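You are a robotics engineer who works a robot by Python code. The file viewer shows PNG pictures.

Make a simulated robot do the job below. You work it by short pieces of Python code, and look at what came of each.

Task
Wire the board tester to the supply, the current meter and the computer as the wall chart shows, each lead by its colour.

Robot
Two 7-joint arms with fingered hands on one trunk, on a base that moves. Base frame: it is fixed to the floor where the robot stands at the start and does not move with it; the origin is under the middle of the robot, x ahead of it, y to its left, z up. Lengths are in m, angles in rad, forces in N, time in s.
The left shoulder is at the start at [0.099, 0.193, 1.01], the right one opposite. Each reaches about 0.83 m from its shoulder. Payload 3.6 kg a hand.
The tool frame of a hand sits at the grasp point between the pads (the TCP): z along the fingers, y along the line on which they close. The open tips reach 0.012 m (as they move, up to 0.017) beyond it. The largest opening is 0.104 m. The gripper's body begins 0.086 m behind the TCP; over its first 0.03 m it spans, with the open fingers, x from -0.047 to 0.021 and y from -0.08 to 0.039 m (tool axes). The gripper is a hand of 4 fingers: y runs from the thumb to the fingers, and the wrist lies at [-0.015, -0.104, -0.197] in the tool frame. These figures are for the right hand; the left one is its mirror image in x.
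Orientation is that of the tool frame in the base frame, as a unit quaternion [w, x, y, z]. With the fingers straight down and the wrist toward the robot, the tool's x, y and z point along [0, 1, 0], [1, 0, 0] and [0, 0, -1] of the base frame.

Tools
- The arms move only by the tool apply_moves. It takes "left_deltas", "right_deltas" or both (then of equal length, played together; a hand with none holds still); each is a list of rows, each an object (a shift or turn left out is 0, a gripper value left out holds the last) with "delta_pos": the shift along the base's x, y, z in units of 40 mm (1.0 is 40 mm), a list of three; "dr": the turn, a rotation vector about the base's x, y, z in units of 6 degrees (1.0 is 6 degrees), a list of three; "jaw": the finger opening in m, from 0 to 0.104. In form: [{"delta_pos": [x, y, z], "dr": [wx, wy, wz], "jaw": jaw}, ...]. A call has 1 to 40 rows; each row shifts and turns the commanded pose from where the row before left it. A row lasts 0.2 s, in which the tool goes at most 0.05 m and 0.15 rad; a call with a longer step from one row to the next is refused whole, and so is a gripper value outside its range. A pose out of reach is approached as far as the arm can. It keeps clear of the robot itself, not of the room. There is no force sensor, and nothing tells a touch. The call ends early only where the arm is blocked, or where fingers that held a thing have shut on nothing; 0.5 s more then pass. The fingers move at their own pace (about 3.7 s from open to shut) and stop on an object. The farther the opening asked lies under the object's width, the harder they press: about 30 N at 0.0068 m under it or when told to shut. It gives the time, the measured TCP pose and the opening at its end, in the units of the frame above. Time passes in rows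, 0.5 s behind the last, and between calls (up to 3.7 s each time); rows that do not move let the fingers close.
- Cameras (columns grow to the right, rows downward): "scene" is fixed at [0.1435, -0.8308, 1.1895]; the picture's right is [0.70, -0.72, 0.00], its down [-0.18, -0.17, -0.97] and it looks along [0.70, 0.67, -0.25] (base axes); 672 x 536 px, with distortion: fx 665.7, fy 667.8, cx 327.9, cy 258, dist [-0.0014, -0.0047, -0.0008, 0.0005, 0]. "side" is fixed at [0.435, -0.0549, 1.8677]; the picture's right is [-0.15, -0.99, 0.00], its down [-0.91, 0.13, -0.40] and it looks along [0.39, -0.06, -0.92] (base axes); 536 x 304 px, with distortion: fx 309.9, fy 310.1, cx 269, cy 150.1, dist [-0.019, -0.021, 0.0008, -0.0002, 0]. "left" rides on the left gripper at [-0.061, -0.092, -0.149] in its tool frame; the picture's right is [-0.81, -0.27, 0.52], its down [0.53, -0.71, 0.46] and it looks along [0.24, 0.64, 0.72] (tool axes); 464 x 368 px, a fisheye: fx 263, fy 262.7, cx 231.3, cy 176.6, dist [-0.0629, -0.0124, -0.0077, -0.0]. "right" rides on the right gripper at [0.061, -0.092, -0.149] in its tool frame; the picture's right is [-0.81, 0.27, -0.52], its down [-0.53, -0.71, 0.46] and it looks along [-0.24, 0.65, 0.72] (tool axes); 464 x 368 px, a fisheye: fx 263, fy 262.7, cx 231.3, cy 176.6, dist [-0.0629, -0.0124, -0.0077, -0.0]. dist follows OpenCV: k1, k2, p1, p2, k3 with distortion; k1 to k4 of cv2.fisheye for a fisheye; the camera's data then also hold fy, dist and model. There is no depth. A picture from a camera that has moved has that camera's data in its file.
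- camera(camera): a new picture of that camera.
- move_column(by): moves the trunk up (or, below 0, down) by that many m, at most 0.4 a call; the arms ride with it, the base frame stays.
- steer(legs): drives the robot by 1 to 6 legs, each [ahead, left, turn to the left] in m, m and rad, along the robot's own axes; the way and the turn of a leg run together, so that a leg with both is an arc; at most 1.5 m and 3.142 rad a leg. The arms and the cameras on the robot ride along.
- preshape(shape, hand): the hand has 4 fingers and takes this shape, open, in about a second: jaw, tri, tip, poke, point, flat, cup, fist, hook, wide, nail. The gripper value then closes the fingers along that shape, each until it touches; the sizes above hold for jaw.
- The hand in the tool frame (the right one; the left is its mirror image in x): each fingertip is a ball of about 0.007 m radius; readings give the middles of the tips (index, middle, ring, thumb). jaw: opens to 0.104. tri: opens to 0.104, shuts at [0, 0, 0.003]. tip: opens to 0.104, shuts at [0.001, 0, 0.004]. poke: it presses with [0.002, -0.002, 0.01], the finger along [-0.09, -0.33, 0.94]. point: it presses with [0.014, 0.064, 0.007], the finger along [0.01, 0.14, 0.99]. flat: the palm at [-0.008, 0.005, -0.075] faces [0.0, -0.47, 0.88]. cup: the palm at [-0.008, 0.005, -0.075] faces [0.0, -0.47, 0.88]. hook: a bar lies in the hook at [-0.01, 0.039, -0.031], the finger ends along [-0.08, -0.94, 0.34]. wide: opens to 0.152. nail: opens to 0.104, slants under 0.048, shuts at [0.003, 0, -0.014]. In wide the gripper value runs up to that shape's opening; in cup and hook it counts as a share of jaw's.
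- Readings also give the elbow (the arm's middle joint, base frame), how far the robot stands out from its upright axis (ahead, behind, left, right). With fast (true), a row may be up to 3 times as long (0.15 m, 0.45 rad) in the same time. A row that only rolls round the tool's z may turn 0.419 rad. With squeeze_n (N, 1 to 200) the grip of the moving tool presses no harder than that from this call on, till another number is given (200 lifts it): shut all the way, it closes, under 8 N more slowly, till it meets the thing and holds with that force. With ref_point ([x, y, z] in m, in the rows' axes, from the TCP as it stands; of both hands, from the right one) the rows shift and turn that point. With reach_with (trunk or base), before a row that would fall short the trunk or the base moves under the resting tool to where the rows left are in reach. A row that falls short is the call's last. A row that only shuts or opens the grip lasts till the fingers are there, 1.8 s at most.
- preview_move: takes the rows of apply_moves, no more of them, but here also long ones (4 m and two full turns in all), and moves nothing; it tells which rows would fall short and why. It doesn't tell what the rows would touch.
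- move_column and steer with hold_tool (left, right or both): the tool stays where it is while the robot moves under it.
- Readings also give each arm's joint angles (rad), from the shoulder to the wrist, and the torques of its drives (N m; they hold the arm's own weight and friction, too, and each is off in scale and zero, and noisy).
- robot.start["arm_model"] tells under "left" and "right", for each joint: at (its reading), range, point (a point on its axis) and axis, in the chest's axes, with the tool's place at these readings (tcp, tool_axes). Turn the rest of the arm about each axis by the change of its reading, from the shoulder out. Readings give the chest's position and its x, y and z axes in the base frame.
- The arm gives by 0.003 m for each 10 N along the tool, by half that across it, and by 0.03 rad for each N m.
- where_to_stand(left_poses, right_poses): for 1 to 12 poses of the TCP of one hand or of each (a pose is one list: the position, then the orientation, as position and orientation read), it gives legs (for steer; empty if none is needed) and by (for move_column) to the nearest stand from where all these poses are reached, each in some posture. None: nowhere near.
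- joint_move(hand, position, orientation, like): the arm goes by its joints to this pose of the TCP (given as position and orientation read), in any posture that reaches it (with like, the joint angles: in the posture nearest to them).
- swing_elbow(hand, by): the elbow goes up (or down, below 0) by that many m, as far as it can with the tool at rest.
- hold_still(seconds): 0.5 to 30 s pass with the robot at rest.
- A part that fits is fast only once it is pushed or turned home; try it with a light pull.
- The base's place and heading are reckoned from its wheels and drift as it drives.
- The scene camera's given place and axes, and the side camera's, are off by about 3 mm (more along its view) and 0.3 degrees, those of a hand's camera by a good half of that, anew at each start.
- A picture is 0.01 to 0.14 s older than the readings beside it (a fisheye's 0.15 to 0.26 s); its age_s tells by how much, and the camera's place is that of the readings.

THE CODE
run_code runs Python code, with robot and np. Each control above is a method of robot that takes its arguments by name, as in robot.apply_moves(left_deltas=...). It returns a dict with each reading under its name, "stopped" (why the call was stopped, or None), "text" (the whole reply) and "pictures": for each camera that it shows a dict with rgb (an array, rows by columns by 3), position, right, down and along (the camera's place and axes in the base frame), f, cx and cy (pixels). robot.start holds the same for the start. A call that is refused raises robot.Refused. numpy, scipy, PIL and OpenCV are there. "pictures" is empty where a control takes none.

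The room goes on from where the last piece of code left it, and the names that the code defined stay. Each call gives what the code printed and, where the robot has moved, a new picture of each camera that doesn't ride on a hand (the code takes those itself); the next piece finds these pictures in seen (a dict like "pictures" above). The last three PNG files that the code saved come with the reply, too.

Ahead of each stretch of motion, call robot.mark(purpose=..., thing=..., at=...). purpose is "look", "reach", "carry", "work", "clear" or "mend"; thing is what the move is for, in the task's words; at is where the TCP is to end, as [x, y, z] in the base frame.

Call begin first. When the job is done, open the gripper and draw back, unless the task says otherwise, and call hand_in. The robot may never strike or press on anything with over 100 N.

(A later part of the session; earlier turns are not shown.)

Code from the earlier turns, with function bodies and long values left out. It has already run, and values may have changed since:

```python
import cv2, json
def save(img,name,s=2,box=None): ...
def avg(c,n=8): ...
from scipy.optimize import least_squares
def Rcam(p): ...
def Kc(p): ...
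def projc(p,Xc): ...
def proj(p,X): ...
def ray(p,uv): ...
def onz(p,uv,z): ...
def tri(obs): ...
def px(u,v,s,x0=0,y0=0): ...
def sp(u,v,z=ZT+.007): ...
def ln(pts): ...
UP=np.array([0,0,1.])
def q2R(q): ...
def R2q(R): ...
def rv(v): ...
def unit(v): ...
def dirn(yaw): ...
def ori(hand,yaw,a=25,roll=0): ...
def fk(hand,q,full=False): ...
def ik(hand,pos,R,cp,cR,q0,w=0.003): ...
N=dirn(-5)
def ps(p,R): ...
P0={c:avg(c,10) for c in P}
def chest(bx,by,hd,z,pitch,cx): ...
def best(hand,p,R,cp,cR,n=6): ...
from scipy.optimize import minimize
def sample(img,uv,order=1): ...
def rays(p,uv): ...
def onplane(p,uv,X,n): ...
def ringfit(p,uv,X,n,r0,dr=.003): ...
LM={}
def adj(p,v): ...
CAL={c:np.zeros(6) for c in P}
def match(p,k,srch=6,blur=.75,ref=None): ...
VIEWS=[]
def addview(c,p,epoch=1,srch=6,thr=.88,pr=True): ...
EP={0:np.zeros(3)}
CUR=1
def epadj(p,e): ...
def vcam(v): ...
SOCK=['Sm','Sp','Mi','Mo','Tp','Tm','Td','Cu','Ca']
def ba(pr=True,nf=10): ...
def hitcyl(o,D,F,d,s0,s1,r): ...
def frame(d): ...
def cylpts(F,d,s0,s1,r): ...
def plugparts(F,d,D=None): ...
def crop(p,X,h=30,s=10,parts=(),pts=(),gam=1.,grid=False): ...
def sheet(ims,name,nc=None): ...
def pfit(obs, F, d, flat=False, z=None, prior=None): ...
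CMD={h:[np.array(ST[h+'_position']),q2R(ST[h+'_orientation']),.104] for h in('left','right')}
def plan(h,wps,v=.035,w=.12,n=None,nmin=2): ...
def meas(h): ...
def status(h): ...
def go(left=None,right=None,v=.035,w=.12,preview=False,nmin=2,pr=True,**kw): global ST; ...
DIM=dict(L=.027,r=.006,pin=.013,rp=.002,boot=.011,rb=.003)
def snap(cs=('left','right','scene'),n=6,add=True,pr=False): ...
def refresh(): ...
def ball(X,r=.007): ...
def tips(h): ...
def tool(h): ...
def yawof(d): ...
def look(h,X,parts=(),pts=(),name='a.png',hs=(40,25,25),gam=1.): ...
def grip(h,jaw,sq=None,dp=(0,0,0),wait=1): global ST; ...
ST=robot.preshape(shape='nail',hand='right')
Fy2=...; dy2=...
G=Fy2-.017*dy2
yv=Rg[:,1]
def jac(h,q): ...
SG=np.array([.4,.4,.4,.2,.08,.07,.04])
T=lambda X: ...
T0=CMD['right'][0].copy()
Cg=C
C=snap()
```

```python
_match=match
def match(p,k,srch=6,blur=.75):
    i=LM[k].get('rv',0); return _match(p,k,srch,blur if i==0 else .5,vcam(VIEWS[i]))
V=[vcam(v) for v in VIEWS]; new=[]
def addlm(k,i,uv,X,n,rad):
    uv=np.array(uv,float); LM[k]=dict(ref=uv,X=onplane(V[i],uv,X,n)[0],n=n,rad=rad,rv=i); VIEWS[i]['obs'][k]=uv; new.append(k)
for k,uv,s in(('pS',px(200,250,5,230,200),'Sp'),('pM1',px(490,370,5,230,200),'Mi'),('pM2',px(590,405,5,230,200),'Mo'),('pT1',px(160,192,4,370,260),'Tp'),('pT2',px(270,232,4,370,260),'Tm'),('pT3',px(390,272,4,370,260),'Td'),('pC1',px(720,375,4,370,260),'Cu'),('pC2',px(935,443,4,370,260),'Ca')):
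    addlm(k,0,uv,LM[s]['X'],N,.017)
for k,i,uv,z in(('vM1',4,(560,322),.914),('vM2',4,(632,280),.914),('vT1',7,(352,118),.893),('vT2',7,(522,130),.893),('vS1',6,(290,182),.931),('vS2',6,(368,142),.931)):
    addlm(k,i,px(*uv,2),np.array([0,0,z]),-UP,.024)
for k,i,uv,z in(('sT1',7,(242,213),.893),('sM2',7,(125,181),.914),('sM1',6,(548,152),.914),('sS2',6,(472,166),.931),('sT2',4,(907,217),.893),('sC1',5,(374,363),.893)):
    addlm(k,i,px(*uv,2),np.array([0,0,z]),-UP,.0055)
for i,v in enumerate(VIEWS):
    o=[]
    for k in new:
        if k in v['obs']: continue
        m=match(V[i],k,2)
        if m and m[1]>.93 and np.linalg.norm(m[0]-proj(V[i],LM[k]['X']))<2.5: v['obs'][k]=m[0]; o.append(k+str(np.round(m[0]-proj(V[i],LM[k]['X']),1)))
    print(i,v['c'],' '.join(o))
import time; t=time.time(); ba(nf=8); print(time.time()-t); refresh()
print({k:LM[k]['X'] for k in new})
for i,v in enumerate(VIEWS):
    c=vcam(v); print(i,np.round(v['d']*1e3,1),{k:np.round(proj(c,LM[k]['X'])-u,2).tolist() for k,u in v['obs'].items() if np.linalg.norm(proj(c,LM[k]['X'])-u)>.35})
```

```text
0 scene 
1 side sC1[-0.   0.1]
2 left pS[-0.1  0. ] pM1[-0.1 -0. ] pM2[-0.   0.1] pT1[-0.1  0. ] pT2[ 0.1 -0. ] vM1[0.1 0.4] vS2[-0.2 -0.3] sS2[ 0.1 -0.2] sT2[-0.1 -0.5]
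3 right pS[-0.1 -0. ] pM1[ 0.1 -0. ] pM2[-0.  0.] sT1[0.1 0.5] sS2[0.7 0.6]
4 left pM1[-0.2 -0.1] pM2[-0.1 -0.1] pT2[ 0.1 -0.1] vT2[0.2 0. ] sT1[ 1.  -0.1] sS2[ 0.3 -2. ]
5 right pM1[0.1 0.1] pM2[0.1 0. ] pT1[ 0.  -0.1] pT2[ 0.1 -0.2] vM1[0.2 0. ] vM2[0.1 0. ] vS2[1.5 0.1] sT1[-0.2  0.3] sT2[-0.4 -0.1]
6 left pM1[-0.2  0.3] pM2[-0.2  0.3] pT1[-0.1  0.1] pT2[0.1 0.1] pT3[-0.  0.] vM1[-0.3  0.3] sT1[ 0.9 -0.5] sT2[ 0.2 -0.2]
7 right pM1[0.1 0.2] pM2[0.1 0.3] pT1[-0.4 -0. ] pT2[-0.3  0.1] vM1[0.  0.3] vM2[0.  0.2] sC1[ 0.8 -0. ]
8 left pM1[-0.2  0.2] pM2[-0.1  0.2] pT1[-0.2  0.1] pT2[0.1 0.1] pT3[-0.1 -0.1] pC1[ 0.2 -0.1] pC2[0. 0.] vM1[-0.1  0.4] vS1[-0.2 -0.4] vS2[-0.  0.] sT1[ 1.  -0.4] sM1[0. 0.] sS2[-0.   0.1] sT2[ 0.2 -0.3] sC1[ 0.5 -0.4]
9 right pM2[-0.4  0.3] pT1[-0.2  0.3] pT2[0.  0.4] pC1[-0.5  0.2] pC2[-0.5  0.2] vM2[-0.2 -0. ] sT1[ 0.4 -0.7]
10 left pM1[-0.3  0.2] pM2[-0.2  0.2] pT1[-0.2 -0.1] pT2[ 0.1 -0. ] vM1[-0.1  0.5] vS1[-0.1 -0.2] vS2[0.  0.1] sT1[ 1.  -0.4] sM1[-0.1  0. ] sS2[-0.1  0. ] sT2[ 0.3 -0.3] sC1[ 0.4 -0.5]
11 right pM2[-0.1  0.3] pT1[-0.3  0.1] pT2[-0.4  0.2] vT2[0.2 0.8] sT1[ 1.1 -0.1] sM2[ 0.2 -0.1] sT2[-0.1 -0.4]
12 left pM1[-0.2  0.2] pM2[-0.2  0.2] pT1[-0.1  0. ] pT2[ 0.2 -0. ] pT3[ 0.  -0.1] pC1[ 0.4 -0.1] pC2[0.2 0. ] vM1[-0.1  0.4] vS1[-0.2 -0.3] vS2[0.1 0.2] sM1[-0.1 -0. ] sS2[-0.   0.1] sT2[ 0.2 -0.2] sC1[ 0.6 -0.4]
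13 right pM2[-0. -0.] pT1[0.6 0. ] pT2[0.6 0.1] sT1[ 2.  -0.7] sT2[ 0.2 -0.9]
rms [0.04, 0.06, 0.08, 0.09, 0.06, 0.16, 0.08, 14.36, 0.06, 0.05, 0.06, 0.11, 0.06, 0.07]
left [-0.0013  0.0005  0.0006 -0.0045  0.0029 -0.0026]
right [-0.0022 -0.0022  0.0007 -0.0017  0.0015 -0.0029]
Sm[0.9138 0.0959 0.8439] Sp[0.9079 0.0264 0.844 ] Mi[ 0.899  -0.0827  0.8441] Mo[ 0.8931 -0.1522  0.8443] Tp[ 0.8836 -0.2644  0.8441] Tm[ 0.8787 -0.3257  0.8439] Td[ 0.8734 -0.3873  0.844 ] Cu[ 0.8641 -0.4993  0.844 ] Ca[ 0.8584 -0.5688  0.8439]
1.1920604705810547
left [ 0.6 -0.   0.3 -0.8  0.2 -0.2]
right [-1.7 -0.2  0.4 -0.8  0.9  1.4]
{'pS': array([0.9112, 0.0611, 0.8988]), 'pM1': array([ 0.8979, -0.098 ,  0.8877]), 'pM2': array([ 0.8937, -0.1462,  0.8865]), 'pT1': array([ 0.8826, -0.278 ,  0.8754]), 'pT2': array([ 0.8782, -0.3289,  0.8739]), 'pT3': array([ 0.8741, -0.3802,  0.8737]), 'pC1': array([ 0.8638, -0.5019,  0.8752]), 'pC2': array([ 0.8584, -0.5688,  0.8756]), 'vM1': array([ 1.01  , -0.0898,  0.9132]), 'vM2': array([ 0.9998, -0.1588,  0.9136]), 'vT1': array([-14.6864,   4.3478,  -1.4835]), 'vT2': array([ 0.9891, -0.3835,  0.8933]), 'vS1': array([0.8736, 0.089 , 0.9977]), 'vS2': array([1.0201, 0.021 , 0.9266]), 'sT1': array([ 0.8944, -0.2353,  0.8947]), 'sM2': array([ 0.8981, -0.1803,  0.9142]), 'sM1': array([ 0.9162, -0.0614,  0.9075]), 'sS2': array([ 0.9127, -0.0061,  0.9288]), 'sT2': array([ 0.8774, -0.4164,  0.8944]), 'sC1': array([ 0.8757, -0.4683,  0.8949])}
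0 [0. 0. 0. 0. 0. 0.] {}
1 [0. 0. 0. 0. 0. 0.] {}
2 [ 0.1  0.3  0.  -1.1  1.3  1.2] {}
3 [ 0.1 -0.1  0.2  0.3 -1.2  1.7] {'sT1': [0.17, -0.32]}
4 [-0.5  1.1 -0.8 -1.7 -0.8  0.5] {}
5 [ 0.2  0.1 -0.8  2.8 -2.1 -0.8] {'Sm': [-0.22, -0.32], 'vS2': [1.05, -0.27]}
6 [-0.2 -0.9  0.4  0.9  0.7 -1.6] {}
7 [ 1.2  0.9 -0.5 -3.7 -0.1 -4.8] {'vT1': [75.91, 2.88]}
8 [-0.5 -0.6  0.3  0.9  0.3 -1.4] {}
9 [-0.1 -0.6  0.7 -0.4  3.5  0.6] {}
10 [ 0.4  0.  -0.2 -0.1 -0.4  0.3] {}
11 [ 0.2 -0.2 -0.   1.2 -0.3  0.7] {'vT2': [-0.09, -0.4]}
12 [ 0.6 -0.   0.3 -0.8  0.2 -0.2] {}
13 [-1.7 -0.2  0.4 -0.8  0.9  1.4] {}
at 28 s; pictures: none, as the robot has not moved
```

```python
for k in new:
    if k[0] in 'vs':
        LM[k]['dz']=dict(S=.085,M=.07,T=.05,C=.05)[k[1]]; LM[k]['X']=onz(vcam(VIEWS[LM[k]['rv']]),LM[k]['ref'],.8441+LM[k]['dz'])
SD=np.array([.0008]*3+[.003]*3)
def ba(pr=True,nf=12):
    ks=list(LM); cs=list(CAL); hv=[v for v in VIEWS if v['c'] in('left','right')]; es=list(EP)
    x0=np.r_[np.concatenate([LM[k]['X'] for k in ks]),np.concatenate([CAL[c] for c in cs]),np.concatenate([v['d'] for v in hv]),np.concatenate([EP[e] for e in es])]
    def put(x):
        i=0
        for k in ks: LM[k]['X']=x[i:i+3].copy(); i+=3
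        for c in cs: CAL[c]=x[i:i+6].copy(); i+=6
        for v in hv: v['d']=x[i:i+6].copy(); i+=6
        for e in es: EP[e]=x[i:i+3].copy(); i+=3
    cache={}
    def res(v):
        o=v['obs']
        if not o: return np.zeros((0,2))
        key=np.r_[v['d'],CAL[v['c']],EP.get(v['ep'],0)].tobytes()
        if cache.get(id(v),(None,))[0]!=key: c=vcam(v); cache[id(v)]=(key,c,Rcam(c))
        _,c,R=cache[id(v)]
        return projc(c,(np.array([LM[k]['X'] for k in o])-c['position'])@R)-np.array(list(o.values()))
    def f(x):
        put(x); r=[]
        for v in VIEWS:
            e=res(v).ravel()/.12; r.append(np.sign(e)*np.sqrt(4*np.log1p(e*e/4)))
        for c in cs: r.append(CAL[c]/(np.array([.008]*3+[.008]*3) if c in('scene','side') else np.array([.002]*3+[.003]*3)))
        for v in hv: r.append(v['d']/SD)
        for e in es: r.append(EP[e]/.01)
        z=np.array([LM[k]['X'][2] for k in SOCK]); r.append((z-z.mean())/.0002)
        r.append([(LM[k]['X'][2]-z.mean()-LM[k]['dz'])/.001 for k in ks if 'dz' in LM[k]])
        return np.concatenate(r)
    s=least_squares(f,x0,x_scale=1e-3,max_nfev=nf); put(s.x)
    if pr:
        print('rms',[round(float(np.sqrt((res(v)**2).mean())),2) for v in VIEWS if v['obs']])
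        for c in cs[2:]: print(c,CAL[c])
        print(' '.join(k+str(LM[k]['X']) for k in SOCK))
USED=set()
def snap(cs=('left','right','scene','side'),n=6,add=True,skip=()):
    o={}
    for c in cs:
        ims=[]
        for i in range(n if c in('left','right') else 2):
            p=robot.camera(camera=c)['pictures'][c]; ims.append(p['rgb'].astype(np.float32))
        p=dict(p); p['rgb']=np.clip(np.mean(ims,0)+.5,0,255).astype(np.uint8)
        if c in('left','right'):
            v=addview(c,p,CUR,5,.93,False); ob=v['obs']
            for k in list(ob):
                if k in USED or k in skip: del ob[k]
            for it in range(2):
                if not ob: break
                def er(): return proj(vcam(v),np.array([LM[k]['X'] for k in ob]))-np.array(list(ob.values()))
                def f(x):
                    v['d']=x; e=er().ravel()/(.15 if it else .5)
                    return np.r_[np.sign(e)*np.sqrt(4*np.log1p(e*e/4)),x/SD]
                s=least_squares(f,v['d']+1e-5,x_scale=1e-3); v['d']=s.x; e=np.linalg.norm(er(),axis=1)
                for k,ee in zip(list(ob),e):
                    if ee>.8: del ob[k]
            if ob: print(c,' '.join(ob),'d',np.round(v['d']*1e3,1),'rms %.2f'%np.sqrt((er()**2).mean()))
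            if not(add is True or add==c) or not ob: VIEWS.pop()
            o[c]=vcam(v); o[c]['v']=v; o[c+'0']=adj(p,CAL[c])
        else: o[c]=adj(p,CAL[c])
    return o
ba(); refresh()
a=LM['Sm']['X']-LM['Ca']['X']; print(yawof(a)-90,[yawof(LM[i]['X']-LM[j]['X'])-90 for i,j in(('Sm','Sp'),('Mi','Mo'),('Tp','Td'),('Cu','Ca'))])
Cr,Cl,Cs=C['right'],C['left'],C['scene']
DIM['pin']=.014
F,d=pfit([(Cr,px(36,319,10,190,170),.014),(Cr,px(222,400,10,190,170),0),(Cr,px(597,552,10,190,170),None),(Cl,px(1103-960,295,10,398,65),.014),(Cl,px(1148-960,274,10,398,65),0),(Cs,px(1102-960,660-480,10,358,331),.014),(Cs,px(1258-960,768-480,10,358,331),-.028),(Cs,px(1292-960,797-480,10,358,331),-.039)],Fy2+[-.012,0,.027],dirn(72))
p,R=tool('right'); Ft,dt_=(F-p)@R,d@R; print(Ft,dt_)
def align(a,b):
    c=np.cross(a,b); s=np.linalg.norm(c); return rv(c/max(s,1e-12)*np.arctan2(s,a@b))
def inspose(h,k,Ft,dt_,gap,roll,a=10):
    R=ori(h,yawof(N),a,roll); R=align(R@dt_,N)@R; return LM[k]['X']-gap*N-R@Ft,R
pi_,Ri=inspose('right','Mo',Ft,dt_,.024,18)
off=p-CMD['right'][0]
W=[(pi_-off-.03*N+[0,-.02,.005],rv([0,0,.2])@Ri),(pi_-off,Ri)]
go(right=W,preview=True)
```

```text
rms [0.04, 0.06, 0.08, 0.08, 0.05, 0.08, 0.08, 0.05, 0.05, 0.04, 0.05, 0.11, 0.05, 0.05]
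left [-0.0007  0.0009  0.0002 -0.0031  0.0022 -0.0024]
right [-0.0018 -0.0016  0.0004 -0.0008  0.0019 -0.0023]
Sm[0.9134 0.0956 0.8441] Sp[0.9076 0.0261 0.8442] Mi[ 0.8987 -0.083   0.8443] Mo[ 0.8927 -0.1526  0.8444] Tp[ 0.8832 -0.2648  0.8442] Tm[ 0.8783 -0.3262  0.8441] Td[ 0.873  -0.3877  0.8442] Cu[ 0.8638 -0.4998  0.8441] Ca[ 0.858  -0.5694  0.8441]
left [ 0.5 -0.2  0.2 -1.6  0.4 -0.2]
right [-2.1 -0.3  0.5 -0.8  2.4  1.8]
-4.765379480798742 [np.float64(-4.80033469616852), np.float64(-4.889451924723772), np.float64(-4.735763236953176), np.float64(-4.734210131481021)]
F [ 0.8008 -0.2833  0.8313] yaw 70.8 pitch -1.4 res [-0.3 -0.4  1.  -0.2  0.8 -0.2 -0.4  0.1  0.1 -1.5  1.3 -1.2  0.6 -0.3  0.4 -0.   0.  -0.  -0.  -0. ]
[ 0.0185 -0.0026 -0.0087] [ 0.9789 -0.0598  0.1954]
15 rows: every row is in reach
right fingertips at the last pose, as now bent (base frame): [[0.85, -0.161, 0.842], [0.832, -0.157, 0.882], [0.814, -0.154, 0.887], [0.853, -0.14, 0.851]]
at 28 s; pictures: scene, side
```

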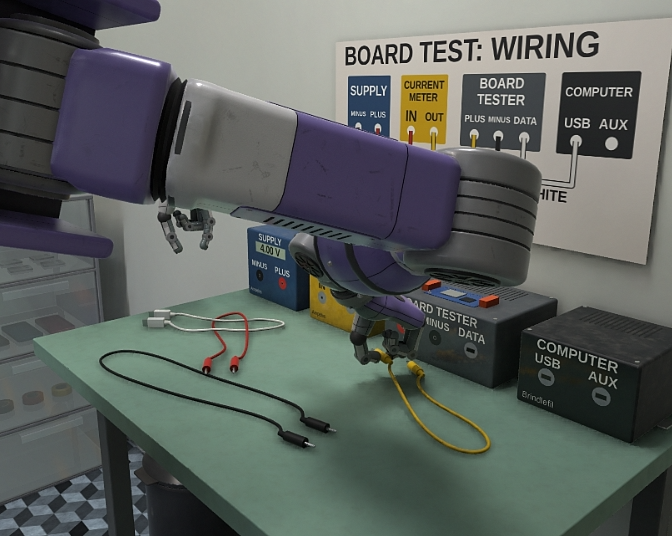

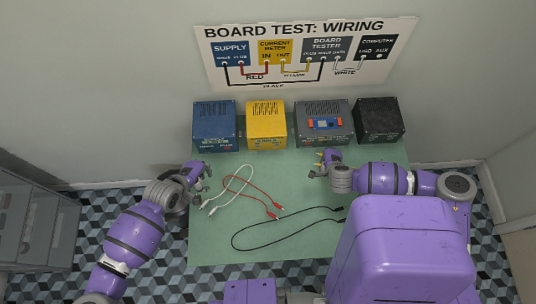

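```python
N=dirn(-4.77); LAT=np.cross(UP,N); PF=np.array([N,LAT,UP]).T
robot.mark(purpose='carry',thing='yellow lead',at=pi_.tolist())
C1=C
go(right=W,v=.025,squeeze_n=12)
C=snap(add='right'); p,R=tool('right'); print(p-CMD['right'][0])
F,d=p+R@Ft,R@dt_
look('right',F+.006*N,plugparts(F,d),[LM['Mo']['X']],hs=(40,20,20),gam=.8)
save(C['left']['rgb'],'b.png',2);save(C['right']['rgb'],'c.png',2)
```

```text
right t 31.3 pos [ 0.8506 -0.147   0.8321] err mm [-0.6 -0.1  0.5] deg [ 0.  -0.   0.1] w 0.0053 
  q [1.759, -0.23, -1.51, 0.787, -2.149, 1.693, -0.396] tau [12.95, -3.0, 3.97, 1.36, -0.34, 0.35, 0.06] elbow [0.6177, -0.3152, 1.0885] 
  tips [[0.0039, 0.0087, -0.0129], [-0.009, -0.0015, -0.0584], [-0.0249, -0.0038, -0.0649], [0.0028, -0.0137, -0.0153]]
left Sp Mi Td Cu Ca t5 pM2 pT2 pT3 vM1 vS1 vS2 sM1 sS2 sT2 d [ 0.5 -0.2  0.2 -1.8  0.2 -0.1] rms 0.05
right sT1 d [-1.9  1.   0.5 -2.5 -4.  -2.1] rms 0.03
[ 0.0013  0.0017 -0.001 ]
at 31 s; pictures: scene, side, a.png, b.png, c.png
```

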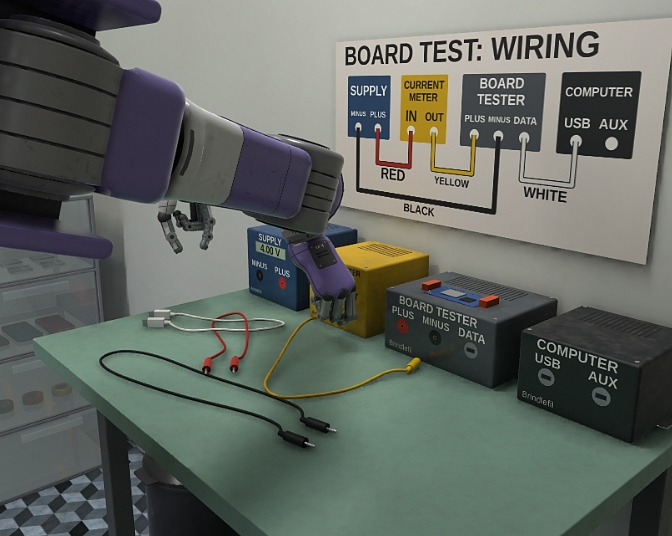

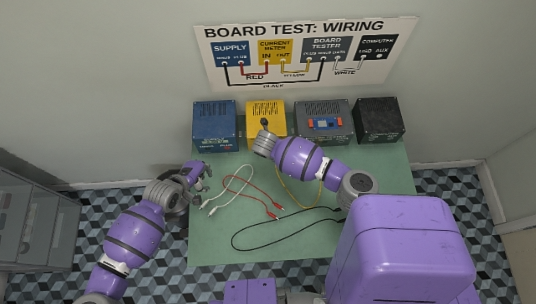

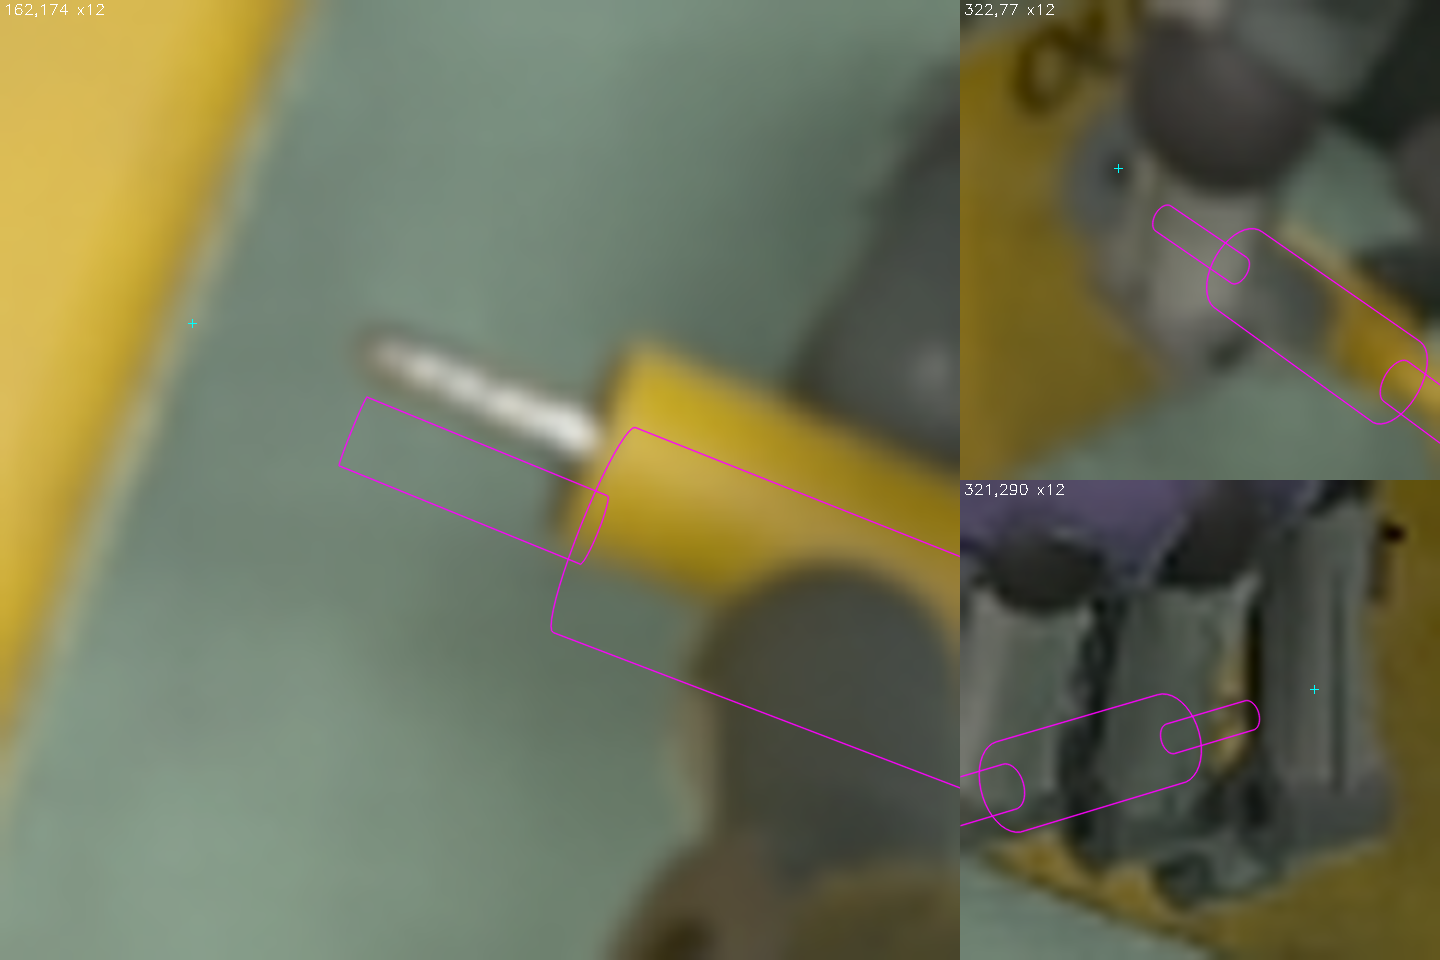

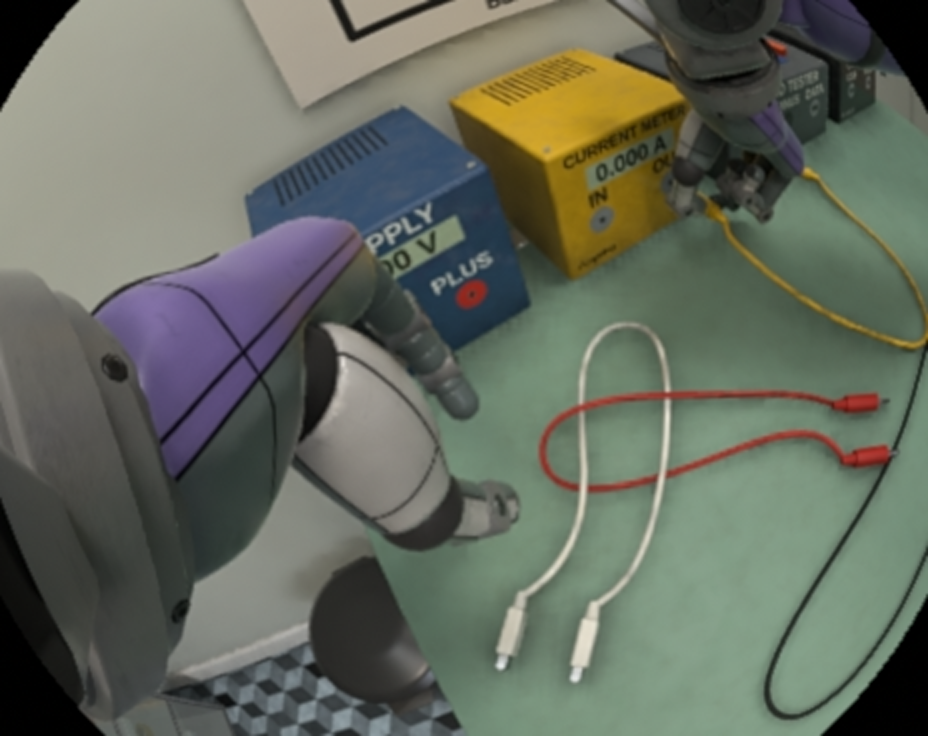

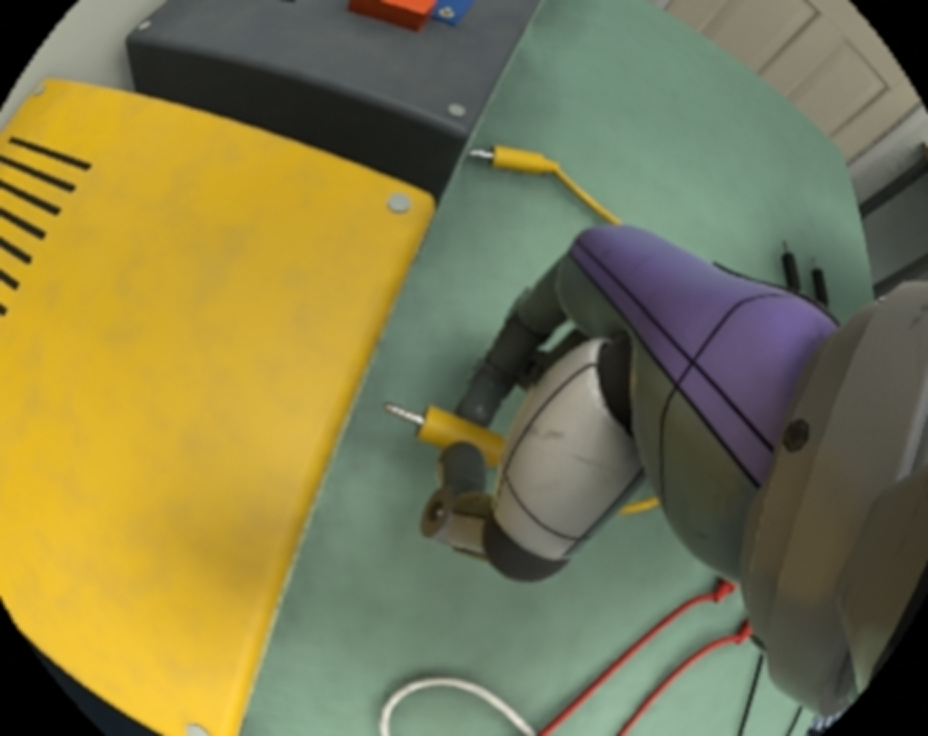

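```python
MNT={}
for h in('left','right'):
    p0,R0=np.array(robot.start[h+'_position']),q2R(robot.start[h+'_orientation']); MNT[h]=((P0[h]['position']-p0)@R0,R0.T@Rcam(P0[h])); print(MNT[h][0])
def tool0(h,p): R=Rcam(p)@MNT[h][1].T; return p['position']-R@MNT[h][0],R
print(tool0('right',C1['right']['v']['p'])[0],tool0('right',C['right']['v']['p'])[0],meas('right')[0])
r=robot.camera(camera='right'); q=r['pictures']['right']; print(tool0('right',q)[0],q['age_s'],r['taken'])
a=cv2.cvtColor(q['rgb'],cv2.COLOR_RGB2GRAY).astype(np.float32); b=cv2.cvtColor(C['right']['rgb'],cv2.COLOR_RGB2GRAY).astype(np.float32)
def shift(a,b,x,y,h=15):
    M=np.eye(2,3,dtype=np.float32); return cv2.findTransformECC(a[y-h:y+h,x-h:x+h].copy(),b[y-h:y+h,x-h:x+h].copy(),M,cv2.MOTION_TRANSLATION,(3,100,1e-6),None,3)[1][:,2]
print(shift(a,b,205,100),shift(a,b,205,208),shift(a,b,30,90))
print(Ft,dt_)
```

```text
[-0.0611 -0.0923 -0.1487]
[ 0.0611 -0.092  -0.1491]
[ 0.7941 -0.3013  0.8182] [ 0.8505 -0.1497  0.8314] [ 0.8506 -0.147   0.8321]
[ 0.8505 -0.1497  0.8314] 0.249 
[-0.013  -0.0168] [ 0.0062 -0.0046] [-0.0049 -0.0005]
[ 0.0185 -0.0026 -0.0087] [ 0.9789 -0.0598  0.1954]
at 31 s; pictures: none, as the robot has not moved
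```

```python
def toolc(h,c):
    R=Rcam(c)@rv(CAL[h][3:]).T; pos=c['position']-R@CAL[h][:3]; Rt=R@MNT[h][1].T; return pos-Rt@MNT[h][0],Rt
def tool(h): return toolc(h,C[h])
def screw(p,X,srch=.004):
    Xc=(X-p['position'])@Rcam(p); D=np.linalg.norm(Xc); c=proj(p,X); H,W=p['rgb'].shape[:2]; rp=.004*p['f']/D
    if Xc[2]<.42*D or not(rp<c[0]<W-rp and rp<c[1]<H-rp) or D/p['f']>.0024: return None
    ss=4; h=int(.0062*p['f']/D*1.2)+3; g=np.arange(-h*ss,h*ss+1)/ss; U=np.stack(np.meshgrid(g,g),-1)
    r=np.linalg.norm(onplane(p,(U+c).reshape(-1,2),X,UP)-X,axis=1).reshape(len(g),-1)
    T=cv2.GaussianBlur((r<.0027).astype(np.float32),(0,0),.8*ss)[::2,::2]; m=(r<.0052)[::2,::2]
    Uf=(U[::2,::2][m]+c).astype(np.float32); T=T[m]; T-=T.mean(); T/=np.linalg.norm(T)
    im=p['rgb'].astype(np.float32); bg=np.median(cv2.remap(im,Uf[None],None,cv2.INTER_LINEAR)[0],0)
    img=np.ascontiguousarray(im[...,2]-.3*im[...,0] if bg[0]>1.6*bg[2] else im[...,1])
    def ncc(d):
        I=cv2.remap(img,(Uf+np.float32(d))[None],None,cv2.INTER_CUBIC,borderMode=cv2.BORDER_REPLICATE)[0]; I=I-I.mean(); return -float(I@T/(np.linalg.norm(I)+.5*np.sqrt(len(I))))
    k=int(srch*p['f']/D)+1; d0=np.array(min([(a,b) for a in range(-k,k+1) for b in range(-k,k+1)],key=ncc),float)
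    s=minimize(ncc,d0,method='Nelder-Mead',options=dict(xatol=.02,fatol=1e-5,initial_simplex=[d0,d0+[.5,0],d0+[0,.5]]))
    return c+s.x,min(1,-s.fun+.08)
for k in [k for k in LM if k[0]=='s']:
    del LM[k]
    for v in VIEWS: v['obs'].pop(k,None)
for b,(i,j),w,dz in(('S',('Sm','Sp'),.067,.085),('M',('Mi','Mo'),.063,.07),('T',('Tp','Td'),.091,.05),('C',('Cu','Ca'),.067,.05)):
    m=(LM[i]['X']+LM[j]['X'])/2
    for n_,(l,dep) in enumerate(((w,.007),(-w,.007),(w,.133),(-w,.133))): LM['s%s%d'%(b,n_+1)]=dict(X=m+l*LAT+dep*N+dz*UP,dz=dz,n=-UP)
def match(p,k,srch=6,blur=.75):
    if k[0]=='s': return screw(p,LM[k]['X'])
    i=LM[k].get('rv',0); srch=max(srch,int(.004*p['f']/np.linalg.norm(LM[k]['X']-p['position'])))
    return _match(p,k,srch,blur if i==0 else .5,vcam(VIEWS[i]))
VIEWS.append(Cg['right']['v']); 
for v in VIEWS:
    for k in list(v['obs']):
        if k[0]=='s': del v['obs'][k]
cnt={}
for i,v in enumerate(VIEWS):
    c=vcam(v); o=[]
    for k in LM:
        if k in v['obs'] or (k[0]!='s' and i<14): continue
        m=match(c,k,2)
        if m and m[1]>.93: v['obs'][k]=m[0]; o.append(k+str(np.round(m[0]-proj(c,LM[k]['X']),1))); cnt.setdefault(k,set()).add(6 if i in(8,10,12) else i)
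    print(i,v['c'],' '.join(o))
for k in [k for k in LM if k[0]=='s' and len(cnt.get(k,()))<2]:
    print('drop',k); del LM[k]
    for v in VIEWS: v['obs'].pop(k,None)
def prune(th=.5):
    for i,v in enumerate(VIEWS):
        c=vcam(v); b={k:np.round(proj(c,LM[k]['X'])-u,1).tolist() for k,u in v['obs'].items() if np.linalg.norm(proj(c,LM[k]['X'])-u)>th and LM[k].get('rv',0 if k[0]!='s' else -1)!=i}
        if b: print(i,b)
        for k in b: del v['obs'][k]
ba(False,20); prune(); ba(); refresh()
print({k:np.round((LM[k]['X']-LM['Mo']['X'])@PF*1e3,1).tolist() for k in LM if k[0] in 'sSMTC'})
```

```text
0 scene sS2[ 0.3 -0.2] sT2[ 0.8 -0.8] sC1[ 0.4 -0.8] sC2[ 0.2 -1. ]
1 side 
2 left sS1[-0.1 -0.6] sS2[-0.5 -0.3]
3 right 
4 left sS1[-0.4 -0.7] sS2[-0.8 -0.8] sS4[-1.9 -3.7] sM1[ 0.1 -1. ] sM2[-0.9 -0.2] sT1[-0.7 -0.7] sT2[-0.3 -0.7] sT3[-2.9 -2.7]
5 right sS2[ 0.4 -0.4] sT1[ 0.2 -0.7] sT2[ 0.5 -0.4] sC1[ 0.4 -0.6] sC2[ 0.2 -0.6]
6 left sS2[-0.9 -0.5] sM1[ 0.2 -0.8] sT1[-0.9 -0.6] sC1[2.  1.8]
7 right sM2[-0.9 -0.8] sT1[-0.5 -1.5] sC1[ 0.1 -1.1]
8 left sS2[-1.  -0.4] sM1[ 0.3 -0.9] sM2[-0.9 -0.8] sT1[-0.8 -0.5] sC1[-0.3 -0.5]
9 right sM2[-1.  -0.9] sT1[-0.5 -1.5] sT2[-0.3 -1.4] sC1[ 0.1 -1.1]
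10 left sS2[-1.  -0.4] sM1[ 0.2 -0.9] sM2[-0.9 -0.8] sT1[-0.8 -0.5] sC1[-0.4 -0.5]
11 right sM2[-1.  -1.1] sT1[-0.4 -1.8] sT2[-0.1 -1.3] sC1[-0.2 -1.4]
12 left sS2[-0.9 -0.4] sM1[ 0.2 -1. ] sT1[-0.8 -0.5] sC1[-0.2 -0.4]
13 right sT1[-0.3 -1.6] sC1[ 0.4 -0.8]
14 right sM2[-1.3  0. ] sT1[-2.  -0.7] sT3[-6.1 -0.2]
15 right pT1[-0.8 -0. ] pT2[-0.8 -0.1] pT3[-0.6 -0. ] pC1[-0.4 -0.1] sT1[-1.2 -1.6] sC1[-0.1 -1.1]
drop sS3
drop sS4
drop sM3
drop sM4
drop sT4
drop sC3
drop sC4
6 {'sC1': [-2.3, -2.3]}
11 {'vT2': [-0.2, -0.5]}
rms [0.04, 0.05, 0.07, 0.07, 0.05, 0.08, 0.09, 0.04, 0.09, 0.06, 0.09, 0.06, 0.06, 0.04, 0.02, 0.04]
left [ 0.0006  0.0019 -0.0008 -0.0033  0.003  -0.0022]
right [-0.0013 -0.     -0.0007 -0.0027  0.0016 -0.0023]
Sm[0.911  0.095  0.8438] Sp[0.9052 0.0255 0.8439] Mi[ 0.8962 -0.0835  0.844 ] Mo[ 0.8903 -0.1531  0.8442] Tp[ 0.8807 -0.2652  0.844 ] Tm[ 0.8758 -0.3266  0.8438] Td[ 0.8705 -0.3881  0.8439] Cu[ 0.8612 -0.5001  0.8439] Ca[ 0.8554 -0.5697  0.8438]
left [ 0.5 -0.2  0.2 -1.8  0.2 -0.1]
right [-0.6  0.6  0.  -2.  -0.7 -0.2]
{'Sm': [0.1, 248.9, -0.4], 'Sp': [-0.0, 179.2, -0.3], 'Mi': [0.2, 69.8, -0.2], 'Mo': [0.0, 0.0, 0.0], 'Tp': [-0.2, -112.6, -0.2], 'Tm': [0.0, -174.1, -0.4], 'Td': [-0.2, -235.9, -0.3], 'Cu': [-0.1, -348.3, -0.3], 'Ca': [-0.1, -418.1, -0.3], 'sS1': [8.0, 280.7, 85.5], 'sS2': [8.6, 147.6, 84.8], 'sM1': [8.0, 96.9, 70.4], 'sM2': [7.8, -26.9, 70.6], 'sT1': [8.2, -82.6, 50.4], 'sT2': [8.0, -265.4, 50.5], 'sT3': [141.4, -82.7, 50.0], 'sC1': [7.8, -316.3, 50.6], 'sC2': [8.1, -449.8, 50.3]}
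at 31 s; pictures: none, as the robot has not moved
```

```python
def cam(Cx,c):
    if c in('left','right'): return vcam(Cx[c]['v'])
    q=adj(P0[c],CAL[c]); q['rgb']=Cx[c]['rgb']; return q
def moved(Cx,c,h):
    a,b=cam(Cx,h),cam(C,h); D=Rcam(b)@Rcam(a).T; q=cam(Cx,c); R=D@Rcam(q)
    q['position']=b['position']+D@(q['position']-a['position']); q['right'],q['down'],q['along']=R.T; return q
def rel(F,d,k):
    print(k,'tip (ahead,left,up) mm',np.round((F+DIM['pin']*d-LM[k]['X'])@PF*1e3,1),'dir deg (left,up)',np.round(np.degrees((d@PF)[1:]),1))
Cr=C['right']; l1,s1=moved(C1,'left','right'),moved(C1,'scene','right'); lg,sg=moved(Cg,'left','right'),moved(Cg,'scene','right')
ob=[(Cr,px(360,345,12,162,174),.014),(Cr,px(590,438,12,162,174),0),(Cr,px(597,556,10,190,170),None)]*2+[(l1,px(1103-960,295,10,398,65),.014),(l1,px(1148-960,274,10,398,65),0),(s1,px(1102-960,660-480,10,358,331),.014),(s1,px(1258-960,768-480,10,358,331),-.028),(s1,px(1292-960,797-480,10,358,331),-.039)]
F,d=pfit(ob,LM['Mo']['X']-.024*N,N); rel(F,d,'Mo')
a,b=cam(Cg,'right'),Cr; D=Rcam(a)@Rcam(b).T; print('on table',a['position']+D@(F-b['position']),D@d)
pp=plugparts(F,d)
sheet([crop(c,F-.01*d,h,480//(2*h),pp,gam=.75) for c,h in((Cr,40),(C['left'],20),(C['scene'],30),(l1,20),(s1,20),(sg,20))],'a.png',3)
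```

```text
F [ 0.8676 -0.1525  0.845 ] yaw -4.3 pitch 0.3 res [-0.2 -0.4  0.7 -0.1  0.5 -0.2 -0.4  0.7 -0.1  0.5 -0.2 -0.   0.   0.4 -2.1  1.4 -1.5  0.7 -0.4  0.5  0.  -0.   0.   0.   0. ]
Mo tip (ahead,left,up) mm [-8.6 -1.2  0.8] dir deg (left,up) [0.4 0.3]
on table [ 0.7982 -0.2823  0.8063] [ 0.3158  0.9486 -0.0226]
at 31 s; pictures: a.png
```

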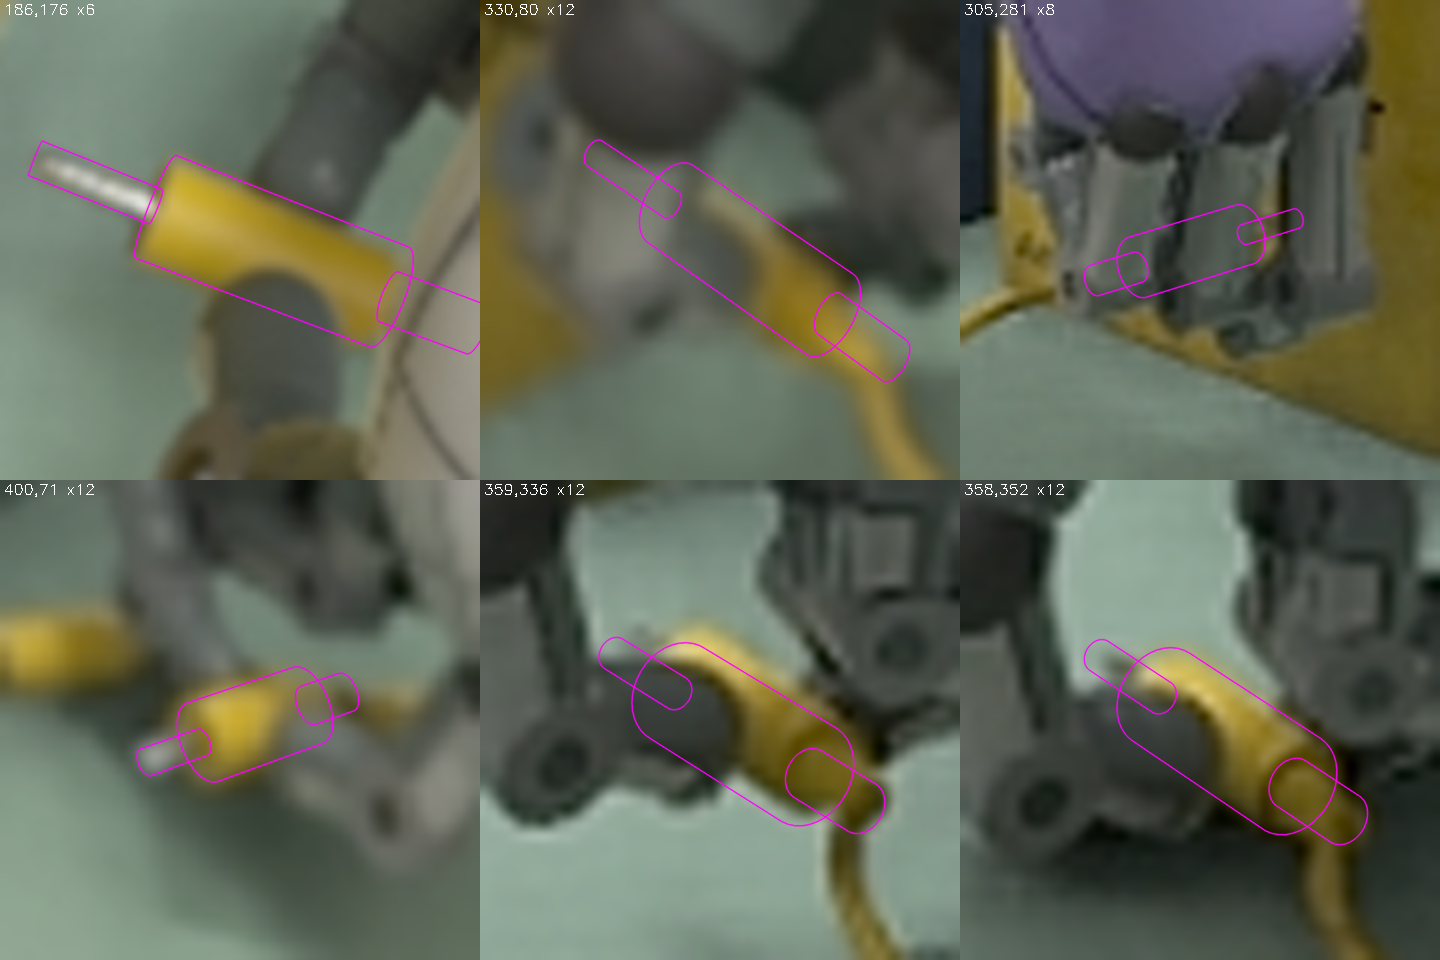

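```python
HELD={}
def hold(h,F,d): c=C[h]; R=Rcam(c); HELD[h]=((F-c['position'])@R,d@R)
def held(h): c=C[h]; R=Rcam(c); return c['position']+R@HELD[h][0],R@HELD[h][1]
hold('right',F,d); C2=C; tau0=np.array(ST['right_joint torques'])
def force(h,tau0):
    J=jac(h,ST[h+'_joint angles']); dt=np.array(ST[h+'_joint torques'])-tau0
    return np.round(np.linalg.lstsq(-J[:,:3]/SG[:,None],dt/SG,rcond=None)[0]@PF,1)
def check(h,k,add=False,hs=(48,20,20)):
    global C
    C=snap(add=add,skip=(k,)); F,d=held(h); rel(F,d,k); print('tool-cmd',np.round((tool(h)[0]-CMD[h][0])@PF*1e3,1),'force',force(h,tau0))
    look(h,F-.005*N,plugparts(F,d),[LM[k]['X']],hs=hs,gam=.8)
print('tool-cmd',np.round((tool('right')[0]-CMD['right'][0])@PF*1e3,1))
T0=CMD['right'][0]+PF@[0,.0012,-.0004]
robot.mark(purpose='work',thing='yellow lead',at=(T0+.023*N).tolist())
go(right=[(T0+.005*N,),(T0+.0126*N,)],v=.004)
check('right','Mo')
```

```text
tool-cmd [-0.1 -1.8 -0.7]
right t 33.0 pos [ 0.8637 -0.1468  0.8315] err mm [-0.1 -0.1  0.3] deg [-0.1  0.1  0.1] w 0.0053 
  q [1.77, -0.286, -1.511, 0.651, -2.149, 1.653, -0.464] tau [13.75, -3.92, 3.58, 1.21, -0.38, 0.08, -0.01] elbow [0.6144, -0.2991, 1.0944] 
  tips [[0.0039, 0.0087, -0.0129], [-0.0075, -0.0018, -0.0585], [-0.0249, -0.0038, -0.0649], [0.0028, -0.0137, -0.0153]]
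left Sp Mi Td Cu Ca t5 pT2 pT3 vM1 vS1 vS2 sS2 sM1 d [ 0.6 -0.2  0.2 -1.5  0.7  0.1] rms 0.04
right sM2 sT1 sT3 d [ 1.6  0.5  1.3 -1.6 -0.3  0.1] rms 0.13
Mo tip (ahead,left,up) mm [1.7 0.9 1.9] dir deg (left,up) [0.4 0.1]
tool-cmd [-2.4 -0.9  0.8] force [-0.7 -0.9 -0.3]
at 33 s; pictures: scene, side, a.png
```

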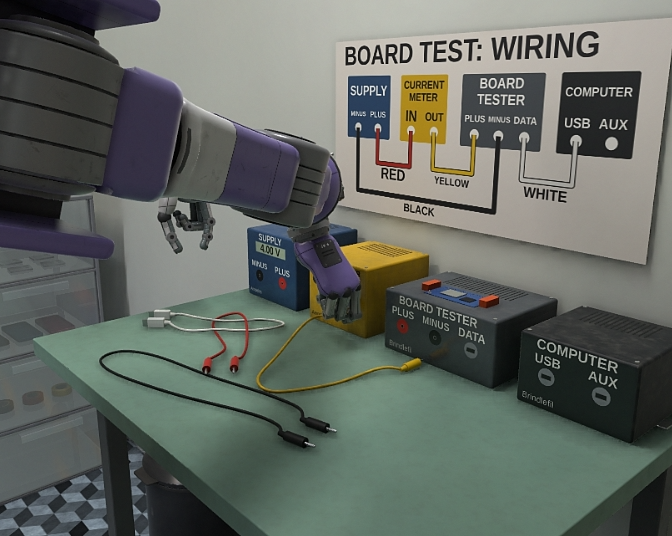

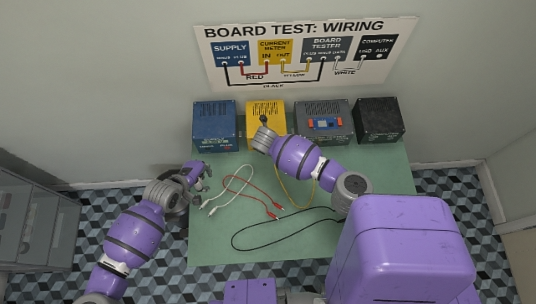

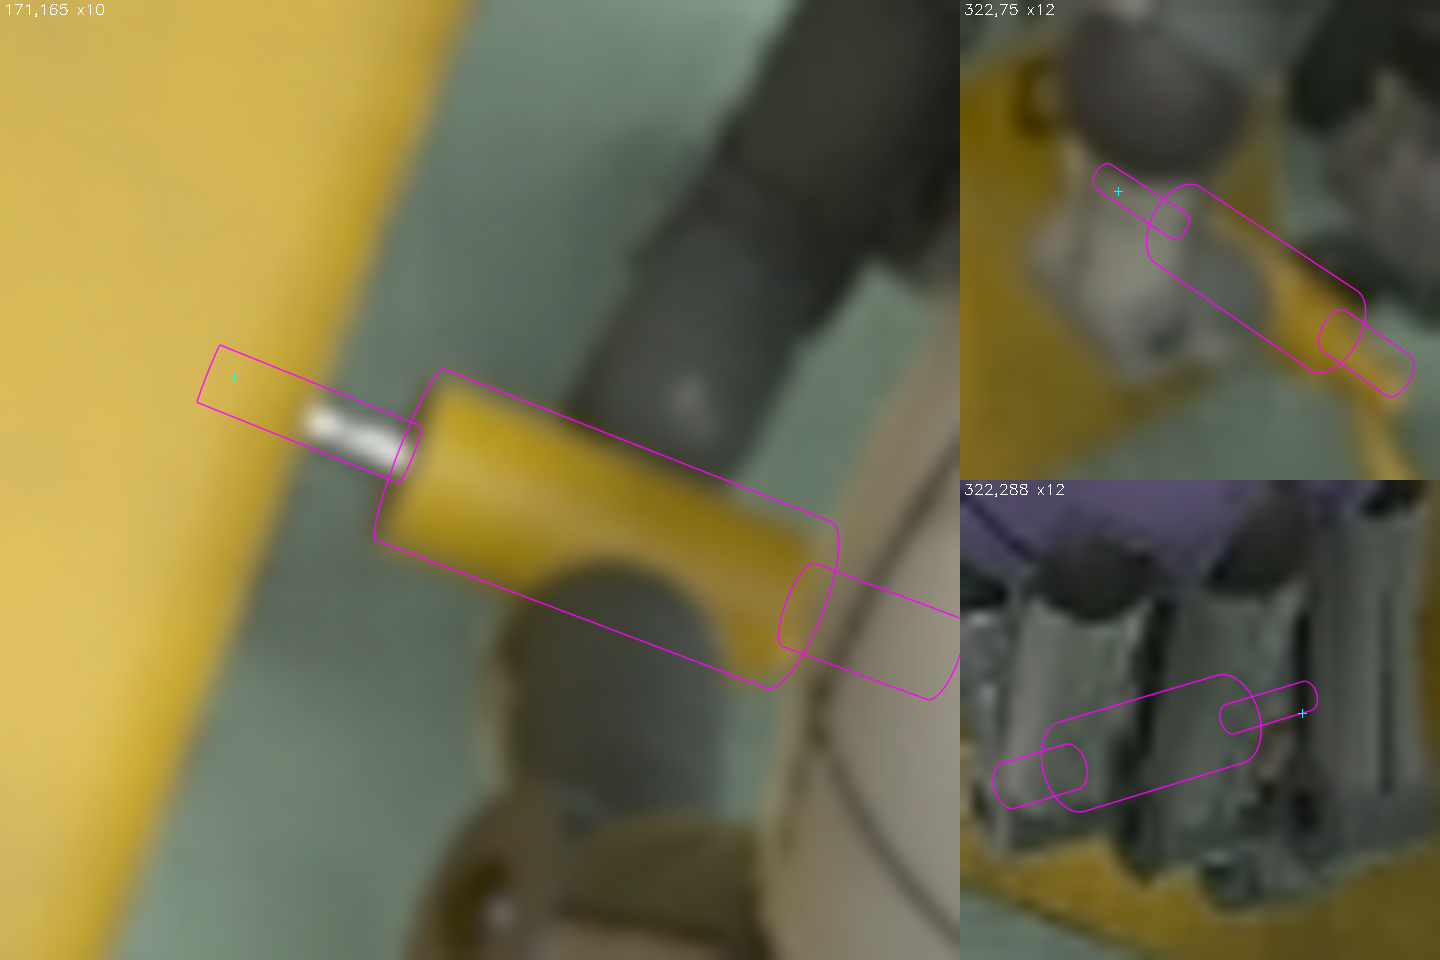

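```python
def gray(p): return cv2.cvtColor(p['rgb'],cv2.COLOR_RGB2GRAY).astype(np.float32)
def track(pa,pb,uv,h,d0=(0,0),srch=4):
    g=np.arange(-h,h+.1,.5); U=np.stack(np.meshgrid(g,g),-1); U=(U[np.linalg.norm(U,axis=2)<=h]+uv).astype(np.float32)
    A=cv2.remap(pa['rgb'].astype(np.float32),U[None],None,cv2.INTER_CUBIC)[0]; A-=A.mean(0); A/=np.linalg.norm(A); im=pb['rgb'].astype(np.float32)
    def ncc(d):
        I=cv2.remap(im,(U+np.float32(d))[None],None,cv2.INTER_CUBIC)[0]; I=I-I.mean(0); return -float((I*A).sum()/np.linalg.norm(I))
    d0=np.array(min([(a+d0[0],b+d0[1]) for a in range(-srch,srch+1) for b in range(-srch,srch+1)],key=ncc),float)
    s=minimize(ncc,d0,method='Nelder-Mead',options=dict(xatol=.02,fatol=1e-5,initial_simplex=[d0,d0+[.5,0],d0+[0,.5]])); return s.x,-s.fun
C3=C; C=snap(add=False,skip=('Mo',)); rel(*held('right'),'Mo')
p,R=toolc('right',C2['right'])
A=[];b=[]
for c,X,h in(('left',p+R@[.003,-.034,-.04],6),('left',p+R@[.003,-.032,-.014],6),('left',p+R@[-.02,0,-.04],6),('scene',p+R@[-.011,.035,-.07],9),('scene',p+R@[-.011,.035,-.045],8),('side',p+R@[-.015,-.104,-.24],7)):
    uv=proj(C2[c],X); e=proj(C2[c],X+.012*N)-uv; dd,q=track(C2[c],C[c],uv,h,e); Jm=np.array([(proj(C2[c],X+.01*a)-uv)/.01 for a in PF.T]).T
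    print(c,uv,e,dd,q); A.append(Jm); b.append(dd)
print(np.linalg.lstsq(np.vstack(A),np.concatenate(b),rcond=None)[:2])
for uv,h in(((214,208),7),((231,226),8),((240,205),7),((290,122),9)): print(track(C2['right'],C['right'],np.array(uv,float),h))
save(C['right']['rgb'],'c.png',2)
```

```text
left Sp Mi Td Cu Ca t5 pT2 pT3 vM1 vS1 vS2 sS2 sM1 d [ 0.6 -0.2  0.2 -1.6  0.6  0. ] rms 0.04
right sM2 sT1 sT3 d [ 1.5  0.5  1.3 -1.5 -0.3  0.1] rms 0.14
Mo tip (ahead,left,up) mm [1.7 0.9 1.9] dir deg (left,up) [0.4 0.1]
left [344.1311  89.7174] [-6.1    -3.9058] [-5.7134 -3.0182] 0.9827710390090942
left [339.1913 103.8123] [-5.7142 -4.0237] [-5.3263 -3.1484] 0.9675695896148682
left [370.3069  98.7069] [-6.1321 -4.1598] [-5.7871 -2.6167] 0.9618926048278809
scene [340.8064 299.6451] [ 6.0374 -1.7095] [ 4.9214 -1.2813] 0.9289682507514954
scene [339.9557 312.8314] [ 5.956  -1.7856] [ 4.9827 -1.3578] 0.8720913529396057
side [269.466  140.6285] [-0.2714 -3.8816] [-0.8541 -3.2372] 0.9536134600639343
(array([ 0.0105,  0.0009, -0.0006]), array([0.4243]))
(array([0.1993, 0.178 ]), np.float64(0.9957311749458313))
(array([0.5848, 0.2282]), np.float64(0.9902033805847168))
(array([ 0.0609, -0.0325]), np.float64(0.9839597940444946))
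(array([-0.0693, -0.0114]), np.float64(0.9950011968612671))
at 33 s; pictures: c.png
```

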